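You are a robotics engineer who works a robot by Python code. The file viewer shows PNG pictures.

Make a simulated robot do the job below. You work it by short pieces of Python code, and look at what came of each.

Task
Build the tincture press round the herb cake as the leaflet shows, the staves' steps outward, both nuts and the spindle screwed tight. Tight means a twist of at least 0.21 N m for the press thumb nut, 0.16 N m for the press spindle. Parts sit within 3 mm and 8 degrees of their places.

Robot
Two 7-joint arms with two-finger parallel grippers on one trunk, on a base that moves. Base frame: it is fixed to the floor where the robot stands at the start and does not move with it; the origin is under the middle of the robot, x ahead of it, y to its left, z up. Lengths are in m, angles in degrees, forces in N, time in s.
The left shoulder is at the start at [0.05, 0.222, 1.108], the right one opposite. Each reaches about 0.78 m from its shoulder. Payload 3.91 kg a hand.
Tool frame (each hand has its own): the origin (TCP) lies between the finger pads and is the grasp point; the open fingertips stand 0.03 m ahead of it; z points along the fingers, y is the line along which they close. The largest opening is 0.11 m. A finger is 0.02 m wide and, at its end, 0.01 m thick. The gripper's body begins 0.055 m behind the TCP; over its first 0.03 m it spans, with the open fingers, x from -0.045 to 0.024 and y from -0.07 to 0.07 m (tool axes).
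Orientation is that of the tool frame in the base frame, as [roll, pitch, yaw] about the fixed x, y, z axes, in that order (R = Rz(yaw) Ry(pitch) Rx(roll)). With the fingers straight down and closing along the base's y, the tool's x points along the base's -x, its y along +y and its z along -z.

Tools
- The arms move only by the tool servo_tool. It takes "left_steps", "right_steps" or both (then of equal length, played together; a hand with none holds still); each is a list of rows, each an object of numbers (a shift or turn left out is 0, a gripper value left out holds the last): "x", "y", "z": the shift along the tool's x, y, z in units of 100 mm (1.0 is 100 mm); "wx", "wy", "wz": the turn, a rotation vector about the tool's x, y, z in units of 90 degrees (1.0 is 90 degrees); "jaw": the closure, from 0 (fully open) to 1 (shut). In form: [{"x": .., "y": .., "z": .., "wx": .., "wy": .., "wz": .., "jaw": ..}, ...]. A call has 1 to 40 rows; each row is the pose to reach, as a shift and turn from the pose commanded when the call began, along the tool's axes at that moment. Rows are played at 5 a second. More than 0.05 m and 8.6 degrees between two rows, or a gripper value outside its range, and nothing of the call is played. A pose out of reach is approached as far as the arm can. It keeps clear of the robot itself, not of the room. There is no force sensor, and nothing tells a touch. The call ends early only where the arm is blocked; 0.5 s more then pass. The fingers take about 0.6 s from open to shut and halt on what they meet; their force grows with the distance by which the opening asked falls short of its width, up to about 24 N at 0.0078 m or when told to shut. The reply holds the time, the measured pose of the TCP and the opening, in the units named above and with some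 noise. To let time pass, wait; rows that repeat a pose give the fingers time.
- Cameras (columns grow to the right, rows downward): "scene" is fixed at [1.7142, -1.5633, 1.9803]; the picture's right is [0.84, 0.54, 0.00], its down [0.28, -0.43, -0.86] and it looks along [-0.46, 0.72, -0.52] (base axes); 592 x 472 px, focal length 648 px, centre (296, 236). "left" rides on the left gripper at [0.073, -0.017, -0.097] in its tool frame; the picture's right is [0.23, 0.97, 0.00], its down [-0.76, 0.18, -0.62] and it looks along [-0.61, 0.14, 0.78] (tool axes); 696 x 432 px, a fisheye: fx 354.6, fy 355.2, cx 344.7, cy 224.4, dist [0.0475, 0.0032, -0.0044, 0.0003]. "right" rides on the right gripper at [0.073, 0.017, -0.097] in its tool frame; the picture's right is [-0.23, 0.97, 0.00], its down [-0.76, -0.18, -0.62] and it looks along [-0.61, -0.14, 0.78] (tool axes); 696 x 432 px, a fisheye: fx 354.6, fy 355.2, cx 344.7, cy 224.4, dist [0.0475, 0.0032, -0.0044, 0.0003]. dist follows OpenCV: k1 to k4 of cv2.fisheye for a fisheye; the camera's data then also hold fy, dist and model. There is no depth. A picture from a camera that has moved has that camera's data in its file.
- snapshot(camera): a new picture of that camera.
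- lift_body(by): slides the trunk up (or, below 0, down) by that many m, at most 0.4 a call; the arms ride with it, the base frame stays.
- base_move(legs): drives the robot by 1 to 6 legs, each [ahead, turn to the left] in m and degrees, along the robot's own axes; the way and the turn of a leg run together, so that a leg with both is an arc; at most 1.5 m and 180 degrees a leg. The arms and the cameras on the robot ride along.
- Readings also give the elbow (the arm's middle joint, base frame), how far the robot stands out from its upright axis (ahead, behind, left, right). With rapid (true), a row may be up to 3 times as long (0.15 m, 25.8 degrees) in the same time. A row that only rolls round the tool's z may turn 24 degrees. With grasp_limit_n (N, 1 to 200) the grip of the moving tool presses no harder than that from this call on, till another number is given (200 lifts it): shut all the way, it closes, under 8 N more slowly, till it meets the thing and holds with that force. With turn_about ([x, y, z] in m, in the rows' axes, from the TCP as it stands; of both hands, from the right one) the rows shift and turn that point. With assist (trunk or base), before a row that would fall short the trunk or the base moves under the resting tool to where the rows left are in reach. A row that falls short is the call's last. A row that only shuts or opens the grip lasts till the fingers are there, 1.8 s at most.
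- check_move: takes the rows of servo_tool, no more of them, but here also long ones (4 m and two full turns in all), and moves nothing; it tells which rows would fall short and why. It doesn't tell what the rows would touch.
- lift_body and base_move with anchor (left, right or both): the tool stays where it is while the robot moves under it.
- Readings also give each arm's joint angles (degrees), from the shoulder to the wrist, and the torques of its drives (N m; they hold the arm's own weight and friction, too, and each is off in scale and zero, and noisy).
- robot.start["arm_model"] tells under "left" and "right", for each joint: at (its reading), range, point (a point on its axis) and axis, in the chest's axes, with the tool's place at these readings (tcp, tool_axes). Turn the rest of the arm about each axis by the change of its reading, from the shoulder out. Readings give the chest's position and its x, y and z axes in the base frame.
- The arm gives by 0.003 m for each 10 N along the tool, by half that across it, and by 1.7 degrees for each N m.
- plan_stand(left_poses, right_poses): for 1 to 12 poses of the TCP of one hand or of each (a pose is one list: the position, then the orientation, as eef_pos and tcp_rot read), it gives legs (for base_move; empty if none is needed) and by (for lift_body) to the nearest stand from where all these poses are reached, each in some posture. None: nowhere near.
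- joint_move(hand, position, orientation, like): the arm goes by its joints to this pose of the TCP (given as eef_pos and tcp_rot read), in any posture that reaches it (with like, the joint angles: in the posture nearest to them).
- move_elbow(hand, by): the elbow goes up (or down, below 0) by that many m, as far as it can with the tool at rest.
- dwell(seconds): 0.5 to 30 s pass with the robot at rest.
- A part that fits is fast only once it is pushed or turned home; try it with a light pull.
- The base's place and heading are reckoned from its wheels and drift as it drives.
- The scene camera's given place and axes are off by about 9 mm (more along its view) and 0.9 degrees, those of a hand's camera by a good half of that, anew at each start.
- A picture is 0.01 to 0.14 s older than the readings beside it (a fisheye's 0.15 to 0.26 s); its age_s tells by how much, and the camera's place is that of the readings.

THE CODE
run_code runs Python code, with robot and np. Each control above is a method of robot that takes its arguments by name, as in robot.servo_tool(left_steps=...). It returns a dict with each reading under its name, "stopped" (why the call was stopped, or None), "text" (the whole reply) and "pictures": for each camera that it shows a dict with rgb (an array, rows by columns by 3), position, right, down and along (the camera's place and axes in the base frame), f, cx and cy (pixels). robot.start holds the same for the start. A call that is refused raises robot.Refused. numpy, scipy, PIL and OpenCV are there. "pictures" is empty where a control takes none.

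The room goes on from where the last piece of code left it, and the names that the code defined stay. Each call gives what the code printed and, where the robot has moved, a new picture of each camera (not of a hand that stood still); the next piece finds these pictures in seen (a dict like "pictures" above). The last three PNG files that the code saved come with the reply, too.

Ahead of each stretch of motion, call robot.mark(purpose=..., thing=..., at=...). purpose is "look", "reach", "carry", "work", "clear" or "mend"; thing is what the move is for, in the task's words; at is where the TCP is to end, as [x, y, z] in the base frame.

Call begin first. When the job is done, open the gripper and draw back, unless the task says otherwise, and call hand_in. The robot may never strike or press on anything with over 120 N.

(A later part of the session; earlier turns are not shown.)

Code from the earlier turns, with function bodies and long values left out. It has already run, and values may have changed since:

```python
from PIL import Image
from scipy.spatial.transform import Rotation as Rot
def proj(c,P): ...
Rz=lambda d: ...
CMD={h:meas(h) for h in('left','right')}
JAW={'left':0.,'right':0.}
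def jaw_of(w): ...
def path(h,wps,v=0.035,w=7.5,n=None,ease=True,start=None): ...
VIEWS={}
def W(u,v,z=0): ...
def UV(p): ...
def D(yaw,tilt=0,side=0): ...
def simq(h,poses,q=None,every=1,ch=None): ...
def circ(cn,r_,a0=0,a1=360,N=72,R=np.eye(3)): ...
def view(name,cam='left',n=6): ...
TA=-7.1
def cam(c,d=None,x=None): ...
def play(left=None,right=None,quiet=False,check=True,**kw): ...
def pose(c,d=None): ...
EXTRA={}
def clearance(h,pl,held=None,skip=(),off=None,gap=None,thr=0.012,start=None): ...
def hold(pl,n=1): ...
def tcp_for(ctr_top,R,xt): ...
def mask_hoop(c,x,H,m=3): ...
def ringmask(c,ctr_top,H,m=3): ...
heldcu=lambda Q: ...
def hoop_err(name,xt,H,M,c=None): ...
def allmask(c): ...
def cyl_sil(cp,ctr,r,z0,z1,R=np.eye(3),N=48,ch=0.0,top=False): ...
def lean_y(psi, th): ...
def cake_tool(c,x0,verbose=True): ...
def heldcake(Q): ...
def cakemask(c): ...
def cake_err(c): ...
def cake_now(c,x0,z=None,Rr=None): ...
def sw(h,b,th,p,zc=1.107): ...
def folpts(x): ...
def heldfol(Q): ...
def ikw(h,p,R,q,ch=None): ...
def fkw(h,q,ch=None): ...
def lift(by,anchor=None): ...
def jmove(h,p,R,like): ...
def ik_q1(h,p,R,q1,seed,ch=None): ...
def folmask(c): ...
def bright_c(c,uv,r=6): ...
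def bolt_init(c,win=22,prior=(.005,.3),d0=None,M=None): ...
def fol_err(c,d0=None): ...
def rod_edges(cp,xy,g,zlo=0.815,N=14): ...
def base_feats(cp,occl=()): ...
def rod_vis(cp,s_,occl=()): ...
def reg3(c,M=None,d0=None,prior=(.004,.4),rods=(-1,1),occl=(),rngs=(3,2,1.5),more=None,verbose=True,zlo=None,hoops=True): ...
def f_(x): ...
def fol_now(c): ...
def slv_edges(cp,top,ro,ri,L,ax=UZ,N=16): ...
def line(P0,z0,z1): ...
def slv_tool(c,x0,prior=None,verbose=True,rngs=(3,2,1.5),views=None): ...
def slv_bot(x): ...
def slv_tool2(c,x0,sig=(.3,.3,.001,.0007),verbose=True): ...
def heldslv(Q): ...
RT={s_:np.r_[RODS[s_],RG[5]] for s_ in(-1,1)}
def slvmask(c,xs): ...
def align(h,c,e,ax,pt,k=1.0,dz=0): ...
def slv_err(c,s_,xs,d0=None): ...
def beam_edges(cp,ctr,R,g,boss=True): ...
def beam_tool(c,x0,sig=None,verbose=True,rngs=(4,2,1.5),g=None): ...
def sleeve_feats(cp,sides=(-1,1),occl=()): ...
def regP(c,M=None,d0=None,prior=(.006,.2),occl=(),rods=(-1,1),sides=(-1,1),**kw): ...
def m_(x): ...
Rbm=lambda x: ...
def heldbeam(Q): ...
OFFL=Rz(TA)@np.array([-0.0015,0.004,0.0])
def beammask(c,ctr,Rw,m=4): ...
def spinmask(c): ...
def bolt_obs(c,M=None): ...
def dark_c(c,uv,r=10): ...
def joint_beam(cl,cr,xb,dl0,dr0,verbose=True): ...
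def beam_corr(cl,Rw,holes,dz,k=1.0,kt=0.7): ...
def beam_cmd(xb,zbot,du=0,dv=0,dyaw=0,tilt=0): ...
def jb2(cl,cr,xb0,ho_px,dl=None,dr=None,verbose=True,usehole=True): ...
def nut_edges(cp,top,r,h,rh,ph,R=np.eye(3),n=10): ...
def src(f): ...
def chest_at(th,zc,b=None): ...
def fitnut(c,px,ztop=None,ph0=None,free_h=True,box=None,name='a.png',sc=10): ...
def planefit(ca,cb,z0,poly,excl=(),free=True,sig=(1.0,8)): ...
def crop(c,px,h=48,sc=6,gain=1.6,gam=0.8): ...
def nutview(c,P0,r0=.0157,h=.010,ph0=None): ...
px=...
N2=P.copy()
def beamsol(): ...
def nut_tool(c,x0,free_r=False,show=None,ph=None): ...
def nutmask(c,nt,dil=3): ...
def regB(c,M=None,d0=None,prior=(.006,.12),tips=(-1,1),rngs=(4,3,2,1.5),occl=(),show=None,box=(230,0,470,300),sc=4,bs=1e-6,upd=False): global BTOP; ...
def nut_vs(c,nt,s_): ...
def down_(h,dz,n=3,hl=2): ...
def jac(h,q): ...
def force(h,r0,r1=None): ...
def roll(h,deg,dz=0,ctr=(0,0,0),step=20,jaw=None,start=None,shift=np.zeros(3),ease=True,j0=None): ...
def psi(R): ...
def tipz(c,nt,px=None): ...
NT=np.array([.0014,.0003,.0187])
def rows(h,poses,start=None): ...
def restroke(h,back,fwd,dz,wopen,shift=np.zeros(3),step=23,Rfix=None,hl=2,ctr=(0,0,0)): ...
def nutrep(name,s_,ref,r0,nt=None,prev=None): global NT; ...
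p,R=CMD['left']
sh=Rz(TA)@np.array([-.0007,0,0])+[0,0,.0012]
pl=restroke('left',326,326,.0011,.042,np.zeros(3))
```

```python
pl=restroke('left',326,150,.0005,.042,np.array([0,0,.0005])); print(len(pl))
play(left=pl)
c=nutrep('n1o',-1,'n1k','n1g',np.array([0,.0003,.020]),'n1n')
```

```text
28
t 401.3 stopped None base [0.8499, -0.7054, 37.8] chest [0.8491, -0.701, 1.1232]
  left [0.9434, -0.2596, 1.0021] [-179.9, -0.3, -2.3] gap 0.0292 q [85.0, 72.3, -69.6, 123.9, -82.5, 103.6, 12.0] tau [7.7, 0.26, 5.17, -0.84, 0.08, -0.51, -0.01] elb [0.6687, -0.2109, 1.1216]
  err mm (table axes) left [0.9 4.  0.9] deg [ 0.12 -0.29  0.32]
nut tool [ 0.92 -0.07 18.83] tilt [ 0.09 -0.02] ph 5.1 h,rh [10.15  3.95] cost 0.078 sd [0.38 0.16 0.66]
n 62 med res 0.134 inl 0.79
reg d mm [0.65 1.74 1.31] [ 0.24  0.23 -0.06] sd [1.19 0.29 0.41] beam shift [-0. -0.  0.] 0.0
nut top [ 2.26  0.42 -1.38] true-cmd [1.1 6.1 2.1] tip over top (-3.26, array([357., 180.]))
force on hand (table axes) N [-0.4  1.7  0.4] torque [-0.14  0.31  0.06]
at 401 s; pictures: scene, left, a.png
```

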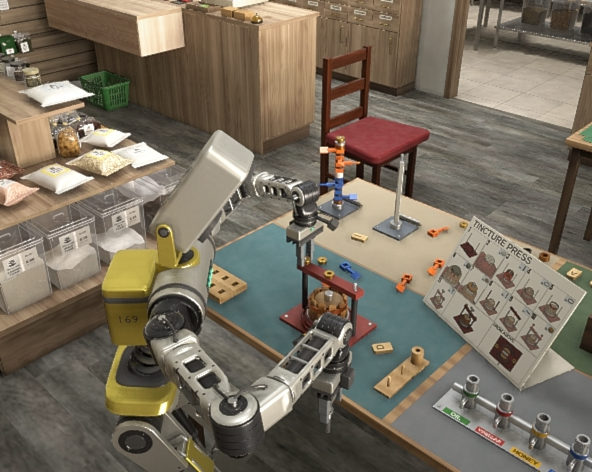

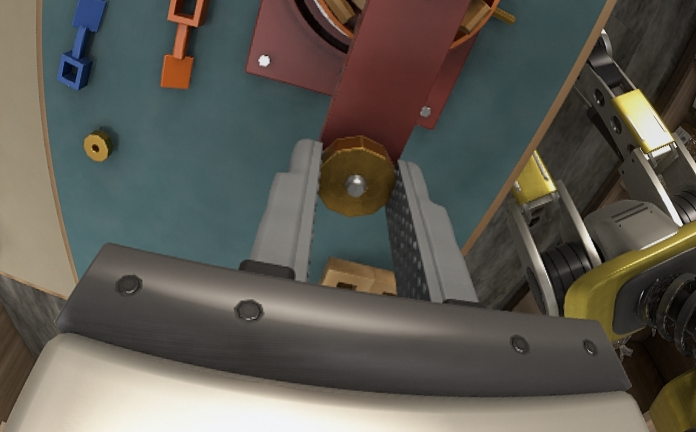

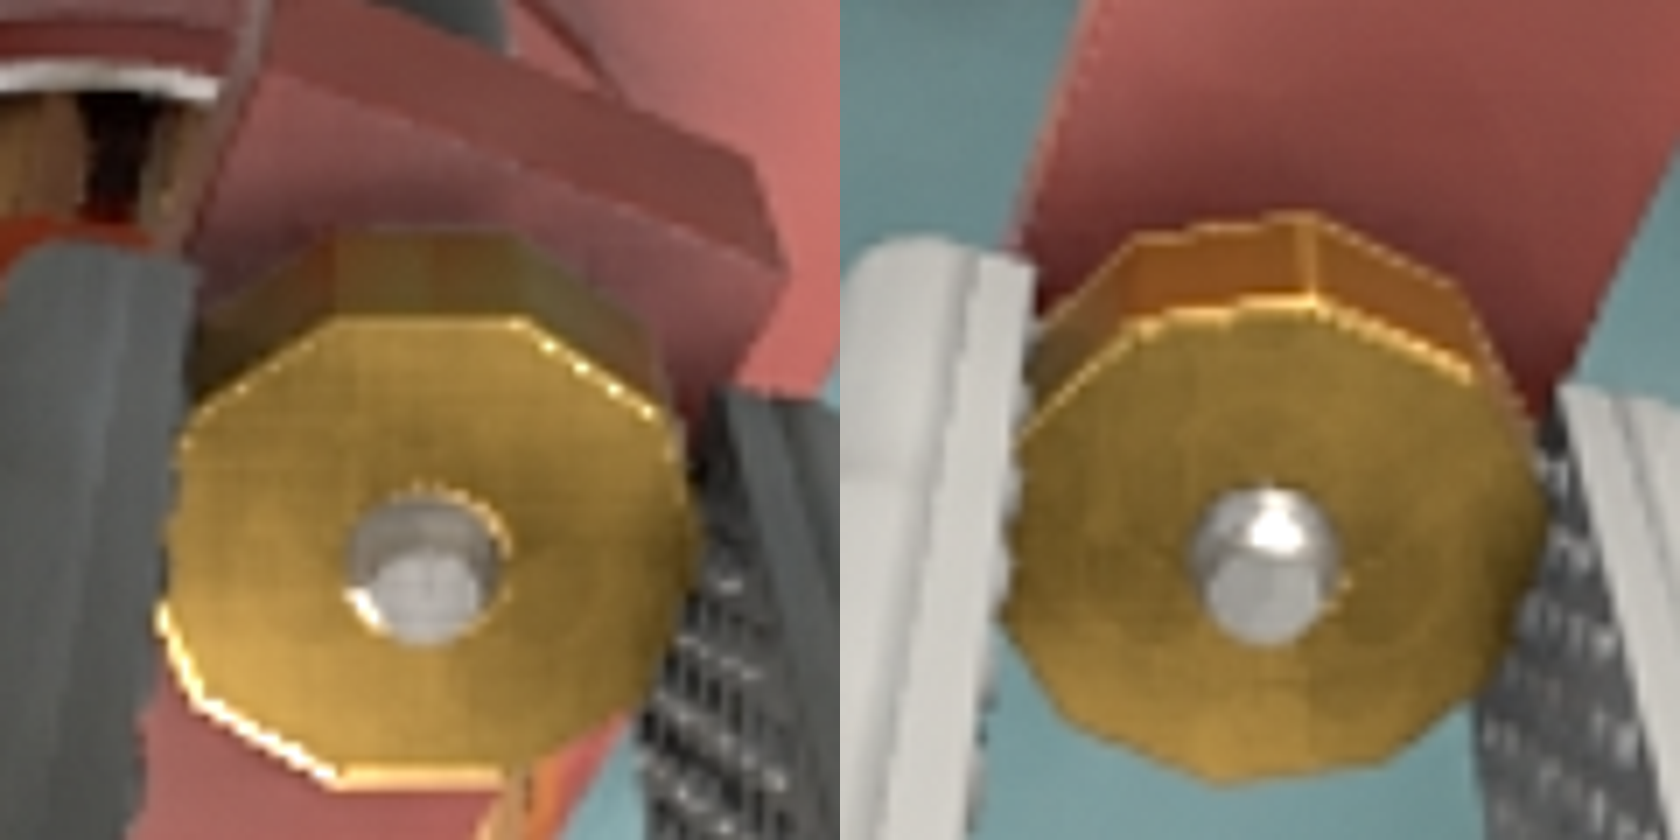

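```python
def nutq(name,prev):
    global NT
    c=view(name); xn=nut_tool(c,np.array([.0003,.0002,.0195])); NT=xn[:3]; force('left',VIEWS['n1g']['r'])
    Image.fromarray(np.hstack([crop(VIEWS[n],(355,165),60,7,1.5,.85) for n in(prev,name)])).save('a.png'); return xn
play(left=hold(roll('left',88,.0003,step=18),2)); xn=nutq('n1p','n1o')
```

```text
t 403.0 stopped None base [0.8498, -0.7055, 37.8] chest [0.8491, -0.7013, 1.1231]
  left [0.9432, -0.2602, 1.0022] [-179.8, 0.0, -90.4] gap 0.0303 q [84.7, 72.0, -69.2, 123.8, -82.5, 103.7, -75.9] tau [7.83, 0.66, 5.18, -1.43, -0.47, -0.59, 0.05] elb [0.6688, -0.209, 1.1217]
  err mm (table axes) left [0.8 3.3 1.3] deg [ 0.02 -0.2   0.22]
nut tool [-1.23  0.3  20.66] tilt [ 0.01 -0.05] ph 7.6 h,rh [9.92 4.45] cost 0.088 sd [0.59 0.19 0.93]
force on hand (table axes) N [-0.7 -0.7  1.4] torque [-0.22  0.4  -0.  ]
at 403 s; pictures: scene, left, a.png
```

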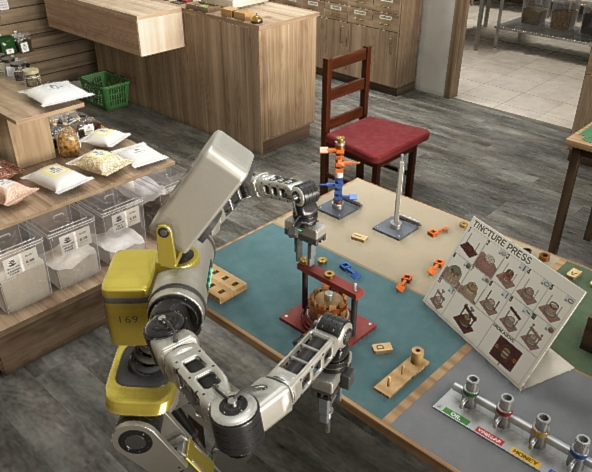

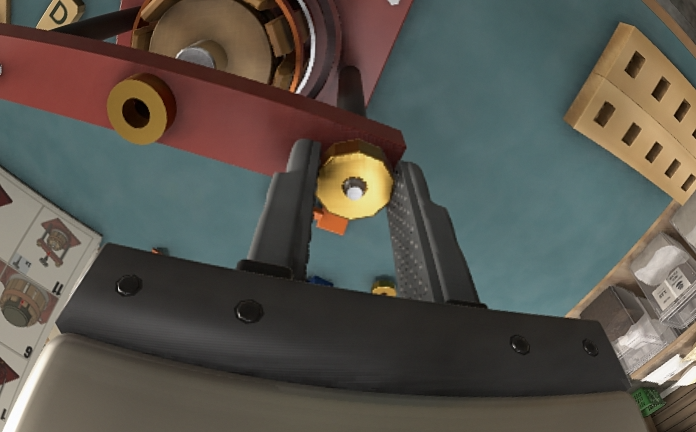

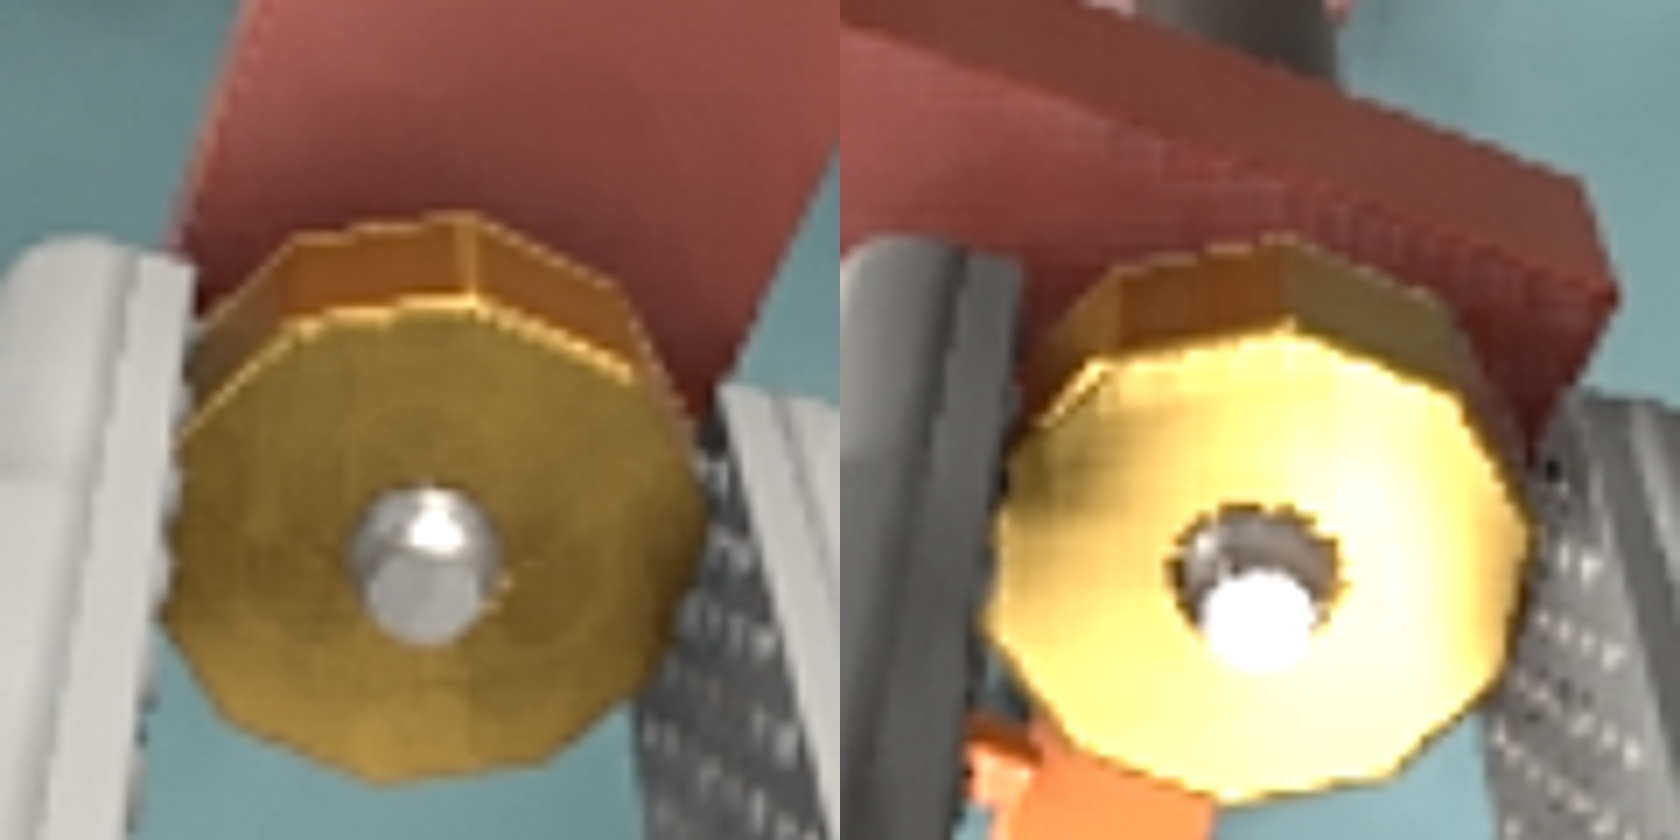

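```python
r=play(left=roll('left',15,0,step=5,ease=False)); print(r['left_joint torques'])
xn=nutq('n1q','n1p')
```

```text
t 404.2 stopped None base [0.8498, -0.7055, 37.8] chest [0.849, -0.7013, 1.1231]
  left [0.943, -0.2603, 1.0022] [-179.9, 0.2, -104.9] gap 0.0309 q [84.0, 71.9, -68.4, 123.9, -82.7, 104.1, -90.3] tau [7.9, 0.39, 5.11, -1.49, -0.44, -0.64, -0.12] elb [0.669, -0.2102, 1.1196]
  err mm (table axes) left [0.6 3.2 1.3] deg [ 0.18 -0.13  0.72]
[7.9, 0.39, 5.11, -1.49, -0.44, -0.64, -0.12]
nut tool [-1.59  0.19 21.29] tilt [0.07 0.05] ph 22.0 h,rh [10.07  4.37] cost 0.109 sd [0.51 0.22 0.82]
force on hand (table axes) N [-1.5 -1.4  1.3] torque [-0.1   0.3   0.17]
at 404 s; pictures: scene, left, a.png
```

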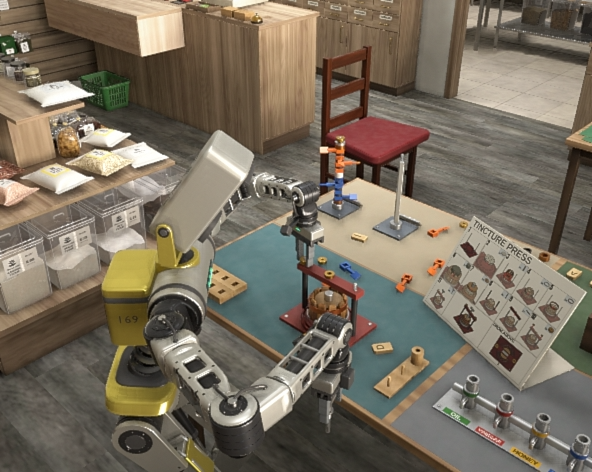

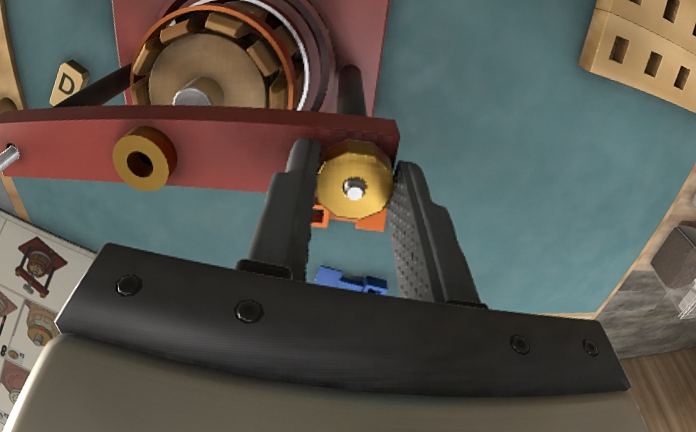

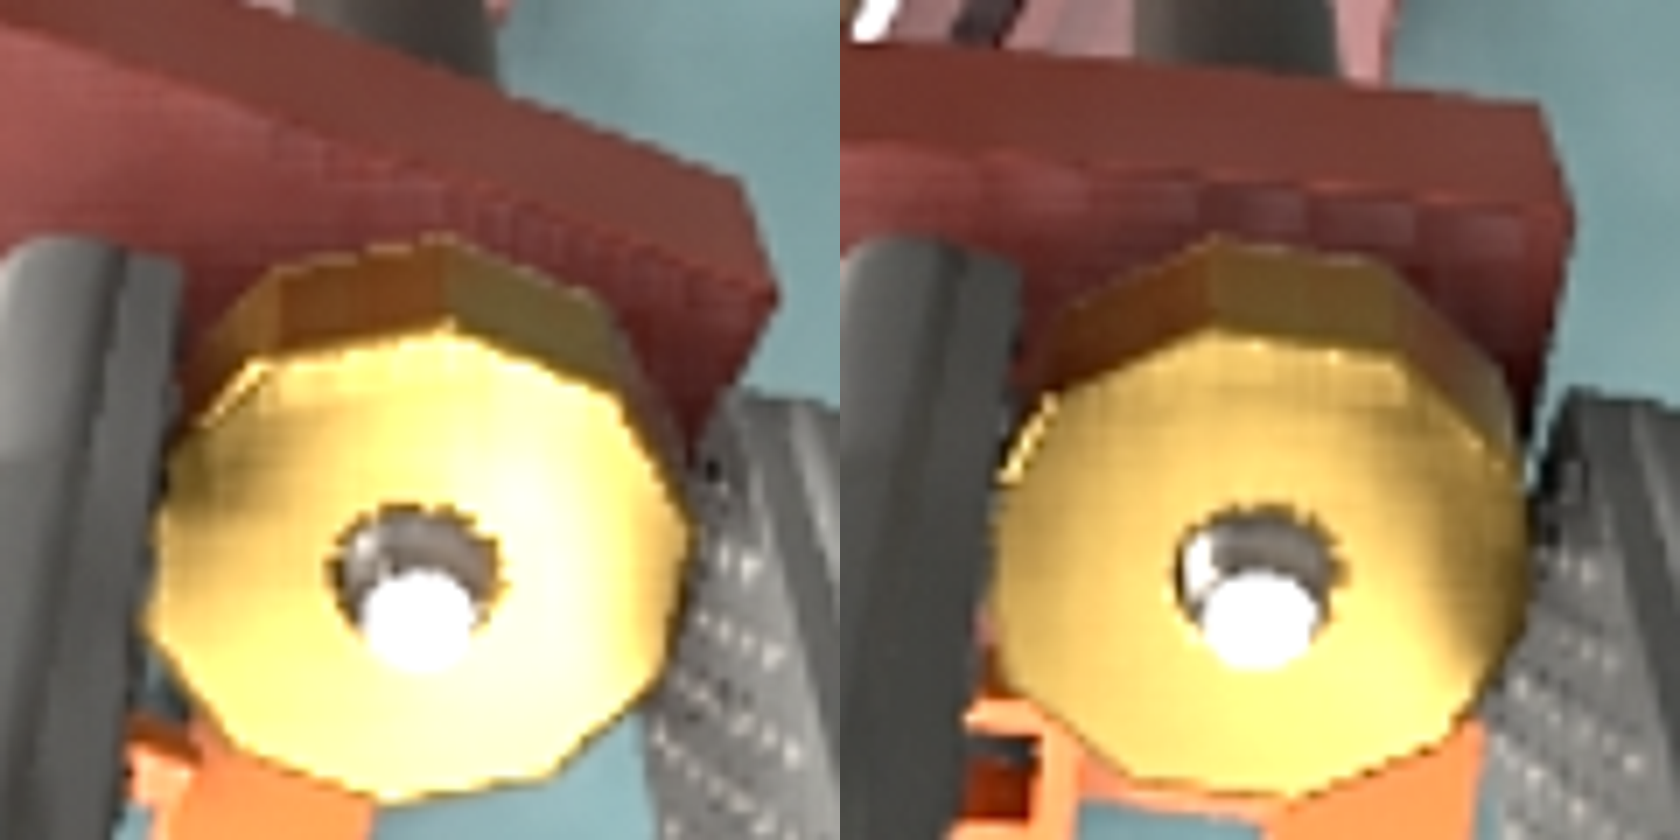

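```python
p,R=CMD['left']; jo=jaw_of(.037); R1=R@Rz(-9); p1=p+R@np.array([-.0008,0,0])
pl=[(p,R,jo),(p1,R1,jo),(p1,R1,1.0)]+roll('left',4,0,step=2,ease=False,start=(p1,R1),jaw=1.0)
r=play(left=pl,grasp_limit_n=200); 
xn=nutq('n1r','n1q')
```

```text
t 406.0 stopped None base [0.8499, -0.7055, 37.8] chest [0.8491, -0.7014, 1.1231]
  left [0.9437, -0.2597, 1.0023] [-179.9, 0.3, -99.0] gap 0.0292 q [83.7, 71.9, -68.1, 123.8, -83.0, 104.2, -84.6] tau [7.59, 0.14, 5.18, -1.52, -0.36, -0.45, -0.31] elb [0.6688, -0.2105, 1.1173]
  err mm (table axes) left [1.1 3.1 1.4] deg [ 0.29 -0.12  1.62]
nut tool [-0.35  0.24 21.22] tilt [0.12 0.05] ph 14.9 h,rh [10.15  4.38] cost 0.089 sd [0.42 0.17 0.67]
force on hand (table axes) N [-1.9 -2.1  0.8] torque [0.04 0.05 0.36]
at 406 s; pictures: scene, left, a.png
```

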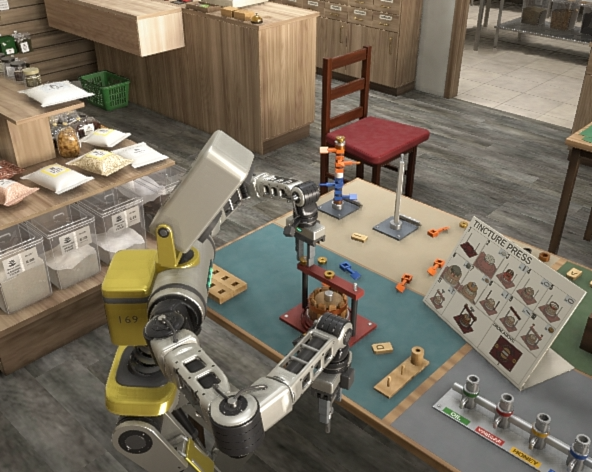

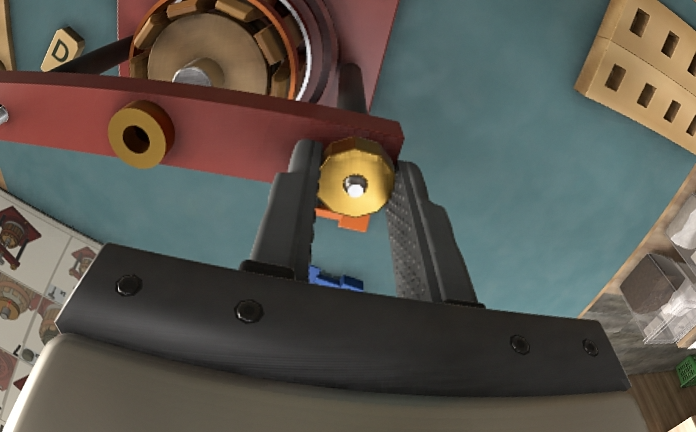

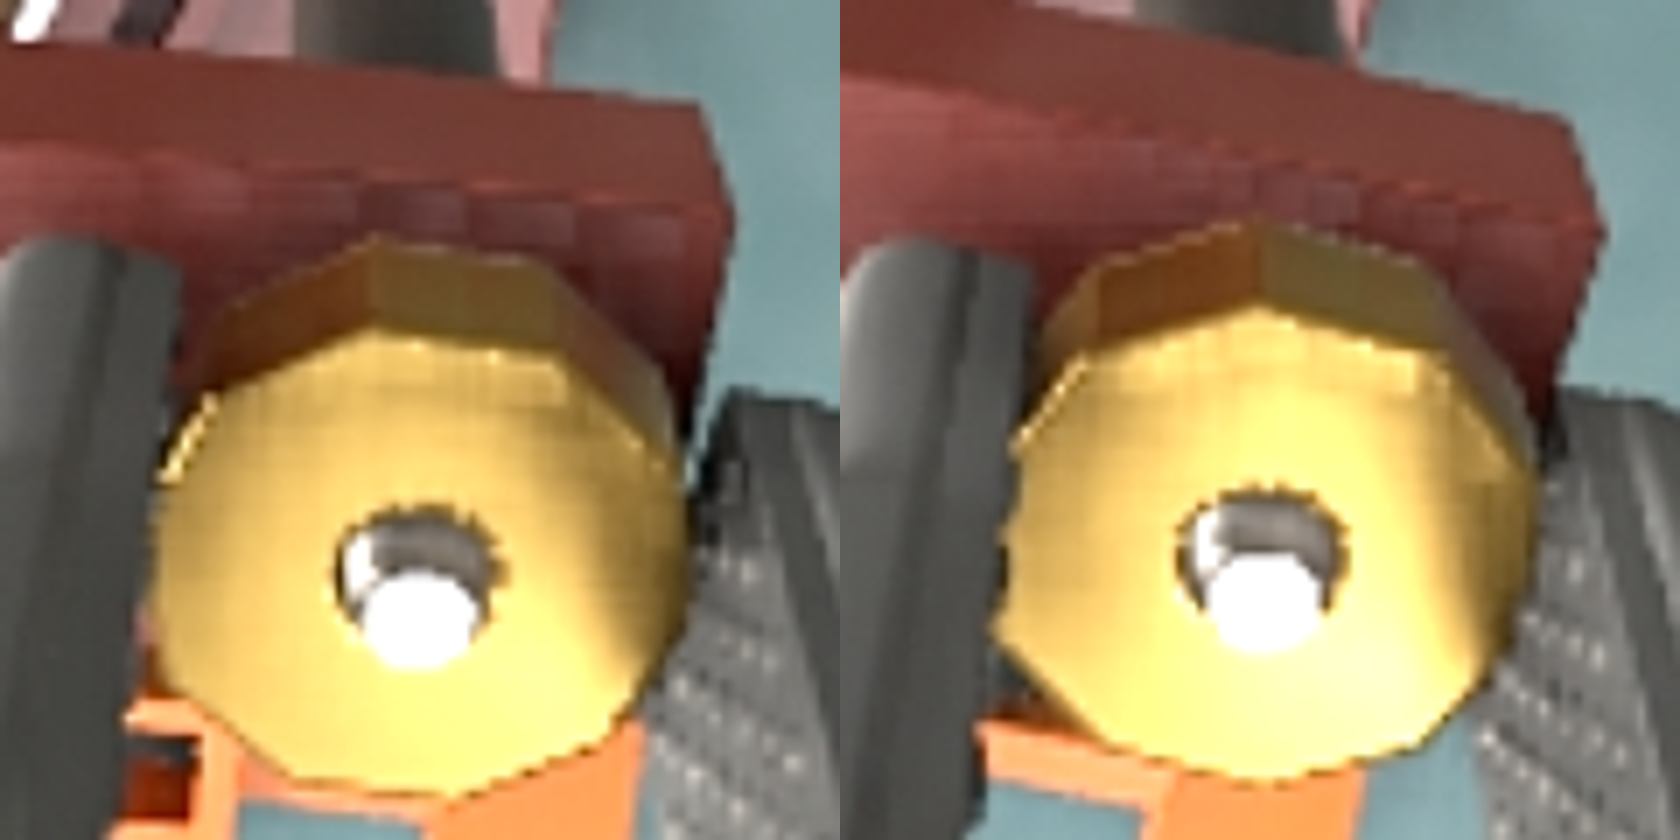

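```python
r=play(left=hold(roll('left',2,0,step=2,ease=False),1)); xn=nutq('n1s','n1r')
```

```text
t 406.4 stopped None base [0.8499, -0.7055, 37.8] chest [0.8492, -0.7013, 1.1231]
  left [0.9438, -0.2596, 1.0023] [-179.9, 0.1, -101.0] gap 0.0292 q [83.6, 71.8, -68.0, 123.7, -82.9, 104.3, -86.6] tau [7.71, 0.23, 5.12, -1.49, -0.43, -0.45, -0.35] elb [0.6687, -0.2108, 1.1192]
  err mm (table axes) left [1.2 3.2 1.4] deg [ 0.09 -0.11  1.62]
nut tool [ 0.02  0.33 20.74] tilt [ 0.12 -0.  ] ph 15.6 h,rh [9.98 4.44] cost 0.082 sd [0.63 0.22 0.99]
force on hand (table axes) N [-1.6 -2.2  1. ] torque [-0.01  0.11  0.4 ]
at 406 s; pictures: scene, a.png
```

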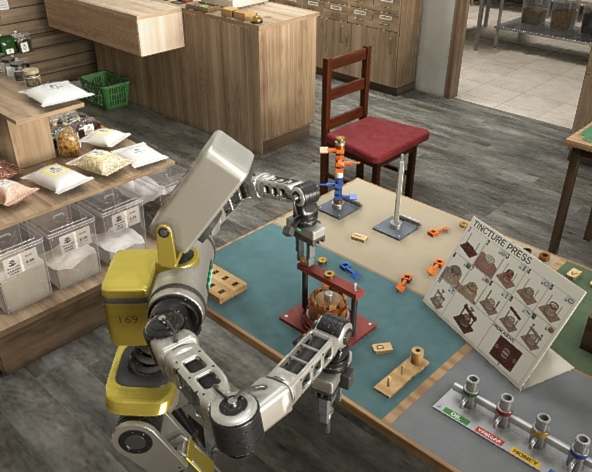

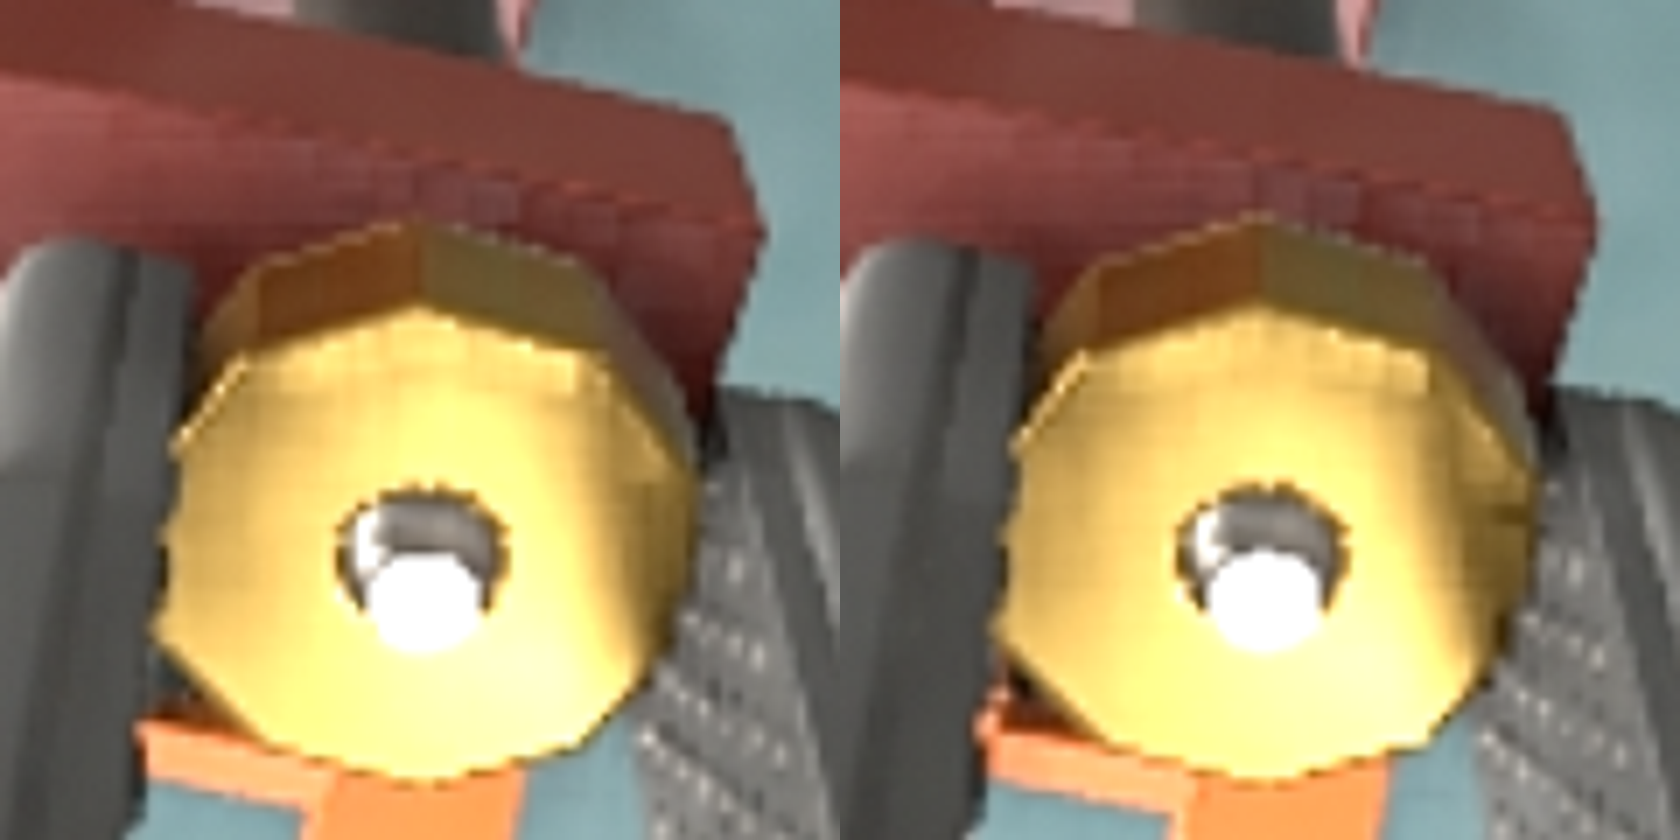

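```python
EXTRA['nutW']=(np.vstack([circ(np.r_[RT[-1][:2],z],r_,N=24)[0] for z in(.972,.982) for r_ in(.008,.016)]),0.)
p,R=CMD['left']; print(psi(R)); jo=jaw_of(.05)
robot.mark(purpose='clear',thing='press thumb nut',at=[float(v) for v in p+[0,0,.03]])
OFF2=Rz(TA)@np.array([-.001,.004,.001]); PSI2=200
t2=np.r_[N2[:2],.866]-OFF2
pl0=[(p,R,jo)]; JAW['left'],j_=jo,JAW['left']
pl=path('left',[(p+[0,0,.028],R,jo,0.6),(W(.425,.265,1.025),D(115),jo),(W(.355,.385,.935),D(175),jo),(t2,D(PSI2),jo,0.8)],v=0.04,w=14,n=13)
JAW['left']=j_; pl=hold(pl0+pl,2)
print([round(np.linalg.norm(a[0]-b[0])*1000) for a,b in zip(pl,pl[1:])],[round(psi(a[1])) for a in pl])
clearance('left',pl[1:],off=Rz(TA)@np.array([-.0005,.0056,.001]),thr=0.03,gap=.05); simq('left',pl,every=4)
play(left=pl[:3],quiet=True) if False else None
```

```text
84.00000000000003
[16, 12, 29, 42, 32, 35, 37, 37, 33, 29, 29, 20, 10, 0, 0] [84, 84, 87, 99, 112, 124, 136, 149, 161, 173, 182, 191, 197, 200, 200, 200]
rows 15 clearance: {'rod-1': (18.8, 'f-', 2), 'sL': (29.8, 'f-', 0), 'beam': (9.3, 'f-', 0), 'nutW': (8.8, 'f-', 0)}
0 [ 83.  72. -68. 125. -83. 104. -88.] err 0.0 0.0 elbow uv [0.18 0.22 1.12]
4 [ 86.  77. -67. 114. -83. 108. -75.] err 0.0 0.0 elbow uv [0.16 0.2  1.13]
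8 [ 79.  82. -72.  94. -91.  97. -52.] err 0.0 0.0 elbow uv [0.14 0.19 1.12]
12 [ 71.  78. -78.  77. -92.  83. -29.] err 0.0 0.0 elbow uv [0.15 0.2  1.1 ]
15 [ 70.  78. -78.  75. -92.  81. -27.] err 0.0 0.0 elbow uv [0.16 0.2  1.1 ]
at 406 s; pictures: none, as the robot has not moved
```

```python
play(left=pl[:3],quiet=True)
robot.mark(purpose='reach',thing='press thumb nut',at=[float(v) for v in np.r_[N2[:2],.833]])
play(left=pl[3:])
c=view('n2a'); px=tuple(np.round(proj(cam(c),N2)[0]).astype(int)); print(px)
top2,x2=fitnut(c,px,ztop=.8136)
p,R=pose(c); print(UV(p),Rot.from_matrix(R@D(PSI2).T).as_rotvec(degrees=True)@Rz(TA))
```

```text
Traceback (most recent call last):
  File "code231", line 4, in <module>
    play(left=pl[3:])
    ~~~~^^^^^^^^^^^^^
  File "code53", line 14, in play
    r=robot.servo_tool(**a_,**kw)
Refused: row 1 steps farther than a row can; nothing moved
at 408 s; pictures: scene, left
```

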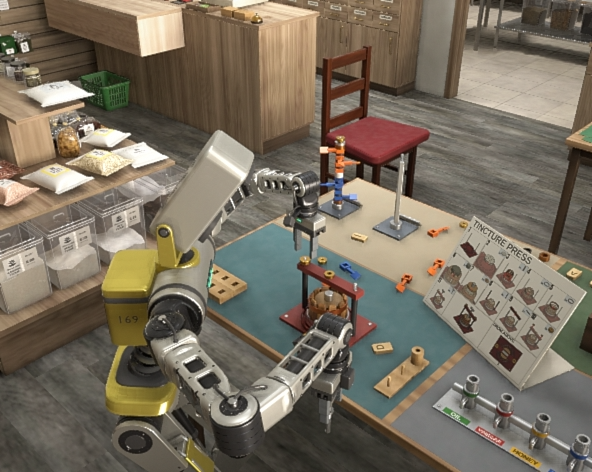

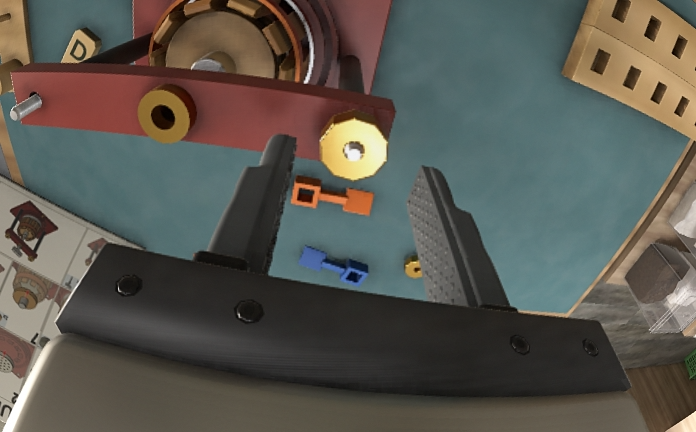

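```python
pl=hold(path('left',[(W(.425,.265,1.025),D(112),jo),(W(.355,.385,.935),D(172),jo),(t2,D(PSI2),jo,0.95)],v=0.04,w=8.2),2)
clearance('left',pl,off=Rz(TA)@np.array([-.0005,.0056,.001]),thr=0.03,gap=.05)
play(left=pl)
c=view('n2a'); px=tuple(np.round(proj(cam(c),N2)[0]).astype(int)); print(px)
top2,x2=fitnut(c,px,ztop=.8136)
p,R=pose(c); print(UV(p),Rot.from_matrix(R@D(PSI2).T).as_rotvec(degrees=True)@Rz(TA))
```

```text
rows 18 clearance: {'rod-1': (18.6, 'f-', 0), 'nutW': (17.8, 'f-', 1)}
t 411.4 stopped None base [0.8499, -0.7054, 37.8] chest [0.8494, -0.7012, 1.1228]
  left [0.8411, -0.0172, 0.8673] [179.8, -0.4, 13.8] gap 0.05 q [69.7, 77.4, -77.4, 74.1, -91.9, 81.5, -27.8] tau [8.2, 4.79, 5.19, -0.39, -0.11, -0.17, 0.02] elb [0.6402, -0.2232, 1.0966]
  err mm (table axes) left [0.9 3.  2.3] deg [-0.05 -0.44  0.42]
(np.int64(350), np.int64(151))
top uv [0.3341 0.4253 0.8136] r,h,rh [16.12  9.19  4.24] phase 17.5 cost 0.062 tool [-1.68  0.86 53.5 ]
[[0.3349 0.4266 0.8671]] [ 0.0646 -0.4714  0.4555]
at 411 s; pictures: scene, left, a.png
```

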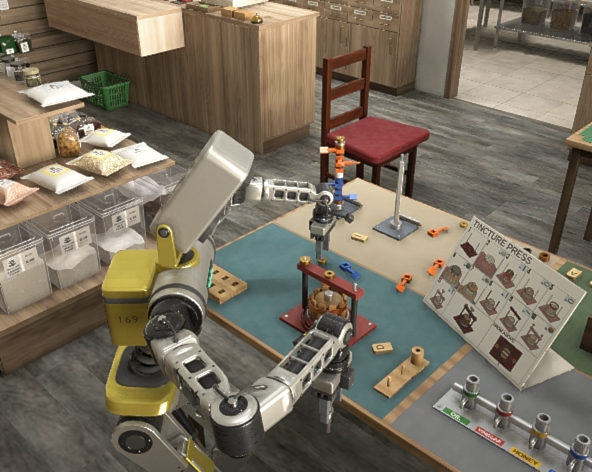

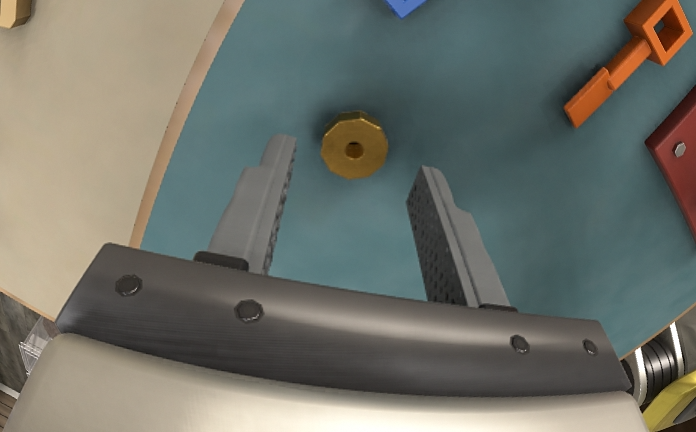

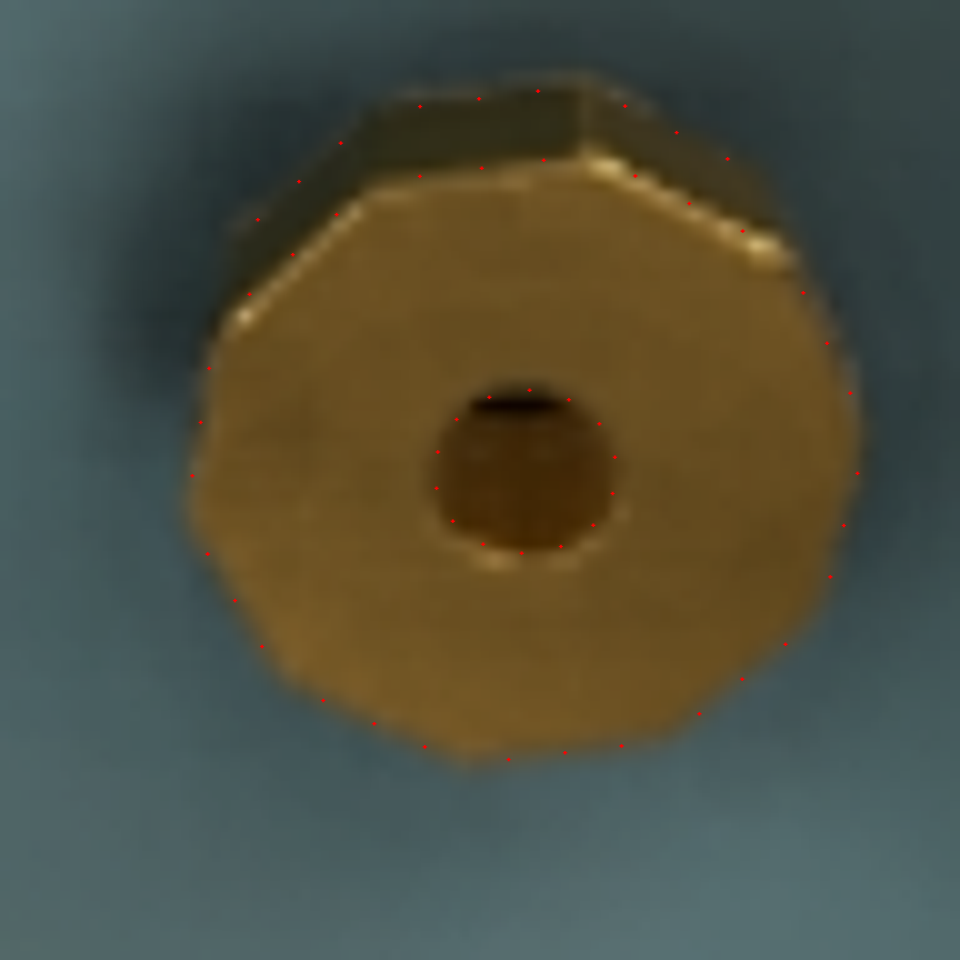

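```python
p,R=CMD['left']; Rn=Rot.from_rotvec(Rz(TA)@np.array([0,.4,0]),degrees=True).as_matrix()@R
tgt=p+Rz(TA)@np.array([-.0001,-.0009,-.0330])
pl=path('left',[(tgt,Rn,jaw_of(.042))],n=4); pl=pl+[pl[-1]]+[(tgt,Rn,1.0)]*2
play(left=pl)
c=view('n2b'); xn=nut_tool(c,np.array([0,.0003,.0195]),show='a.png'); NT=xn[:3]
```

```text
t 413.2 stopped None base [0.8499, -0.7054, 37.8] chest [0.8494, -0.7012, 1.1228]
  left [0.8401, -0.0182, 0.8334] [-179.8, -0.2, 13.7] gap 0.0293 q [66.0, 76.1, -78.7, 72.7, -91.9, 76.5, -27.9] tau [8.21, 5.06, 5.04, -0.47, -0.06, -0.15, 0.07] elb [0.6457, -0.2209, 1.0891]
  err mm (table axes) left [0.1 2.8 1.4] deg [ 0.26 -0.52  0.32]
nut tool [-0.31  0.27 19.21] tilt [ 0.1  -0.14] ph 2.1 h,rh [9.85 4.25] cost 0.097 sd [0.38 0.15 0.64]
at 413 s; pictures: scene, left, a.png
```

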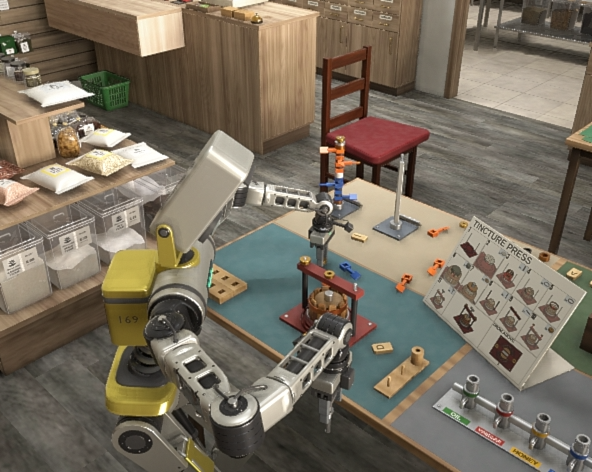

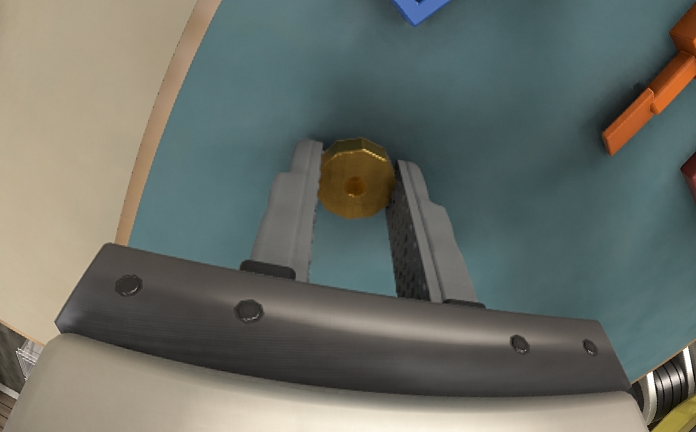

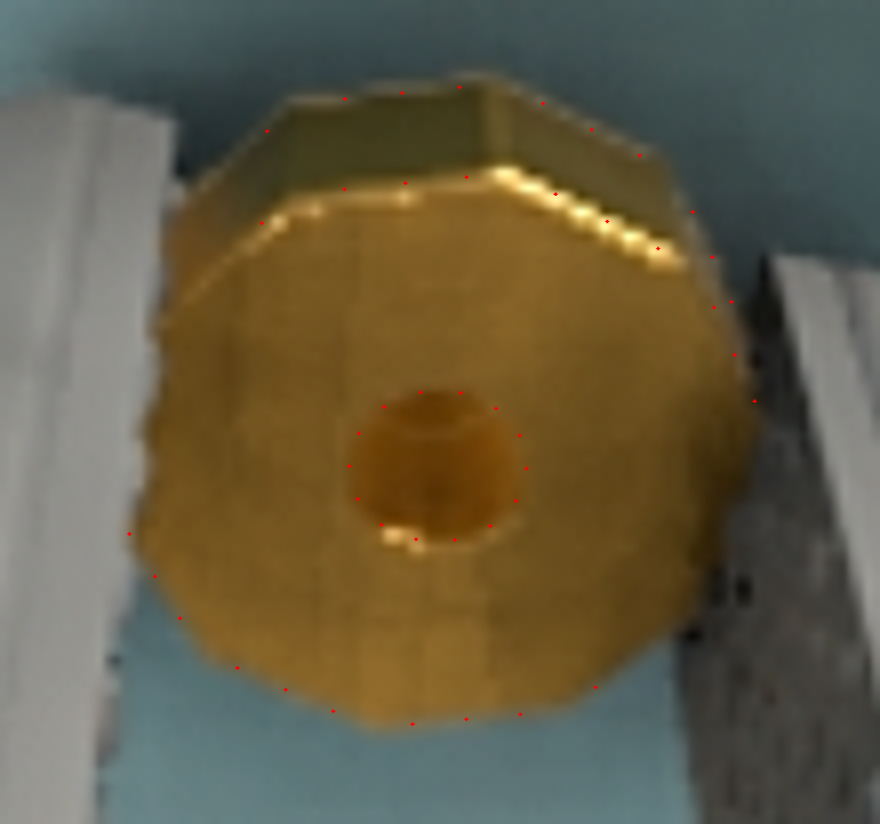

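```python
PSE=335; RE=D(PSE); tE=np.r_[RT[1][:2],1.060]-RE@(NT*[1,1,0])-Rz(TA)@np.array([-.001,.0055,0])
p,R=CMD['left']
pl=hold(path('left',[(p+[0,0,.03],R,None,0.6),(W(.395,.385,.975),D(238),None),(W(.53,.285,1.052),D(292),None),(tE,RE,None,0.95)],v=0.04,w=8.2),2)
clearance('left',pl,off=OFFL,thr=0.06,gap=.03); simq('left',pl,every=4)
robot.mark(purpose='carry',thing='press thumb nut',at=[float(v) for v in np.r_[RT[1][:2],1.006]])
play(left=pl)
c=view('n2c'); xn=nut_tool(c,NT,show='b.png'); M=nutmask(c,xn[:3])
d0=bolt_init(c,18,(.006,.15),VIEWS['n1d']['d'],M)
d=regB(c,M,d0,show='a.png',bs=.0005,box=(180,0,520,300),sc=3); e,nb=nut_vs(c,xn[:3],1)
```

```text
rows 22 clearance: {'rod1': (41.7, 'f+', 19), 'beam': (52.7, 'f-', 15)}
0 [ 67.  77. -78.  75. -92.  79. -27.] err 0.0 0.0 elbow uv [0.16 0.2  1.09]
4 [ 78.  77. -73.  83. -93.  95.   6.] err 0.0 0.0 elbow uv [0.16 0.2  1.11]
8 [ 85.  70. -69.  90. -92. 107.  53.] err 0.0 0.0 elbow uv [0.2  0.22 1.12]
12 [ 91.  57. -68.  93. -88. 112. 102.] err 0.0 0.0 elbow uv [0.26 0.24 1.13]
16 [ 93.  42. -70.  92. -87. 112. 146.] err 0.0 0.0 elbow uv [0.34 0.24 1.14]
20 [ 94.  34. -71.  89. -87. 111. 167.] err 0.0 0.0 elbow uv [0.38 0.23 1.15]
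21 [ 94.  34. -71.  89. -87. 111. 167.] err 0.0 0.0 elbow uv [0.38 0.23 1.15]
t 417.9 stopped None base [0.8499, -0.7054, 37.8] chest [0.8494, -0.7016, 1.1201]
  left [1.1271, -0.2807, 1.0622] [179.5, 0.2, 148.9] gap 0.0293 q [107.0, 35.3, -89.5, 87.7, -76.8, 100.4, 164.6] tau [12.15, -0.06, 5.36, -1.74, -0.13, -0.19, 0.03] elb [0.8457, -0.2249, 1.1911]
  err mm (table axes) left [2.  4.7 2.2] deg [ 0.37 -0.39  0.52]
nut tool [-0.78  0.29 19.77] tilt [0.29 0.39] ph 4.0 h,rh [10.45  4.34] cost 0.081 sd [0.43 0.18 0.77]
bolts [[278.0, 81.0], [419.0, 55.0]] res [[0.0, 0.1], [0.0, -0.2]] d [-3.   2.8  0.6] [0.   0.01 0.02]
n 115 med res 0.213 inl 0.77
reg d mm [-2.95  1.91 -0.71] [-0.01  0.08 -0.04] sd [0.4  0.18 0.77] beam shift [0.   0.08 0.1 ] -0.01
hub bottom - tip [ 0.36  1.29 40.8 ] tool tilt [ 0.35 -0.33  0.  ] true-cmd [-1.3  6.7  2. ]
at 418 s; pictures: scene, left, b.png, a.png
```

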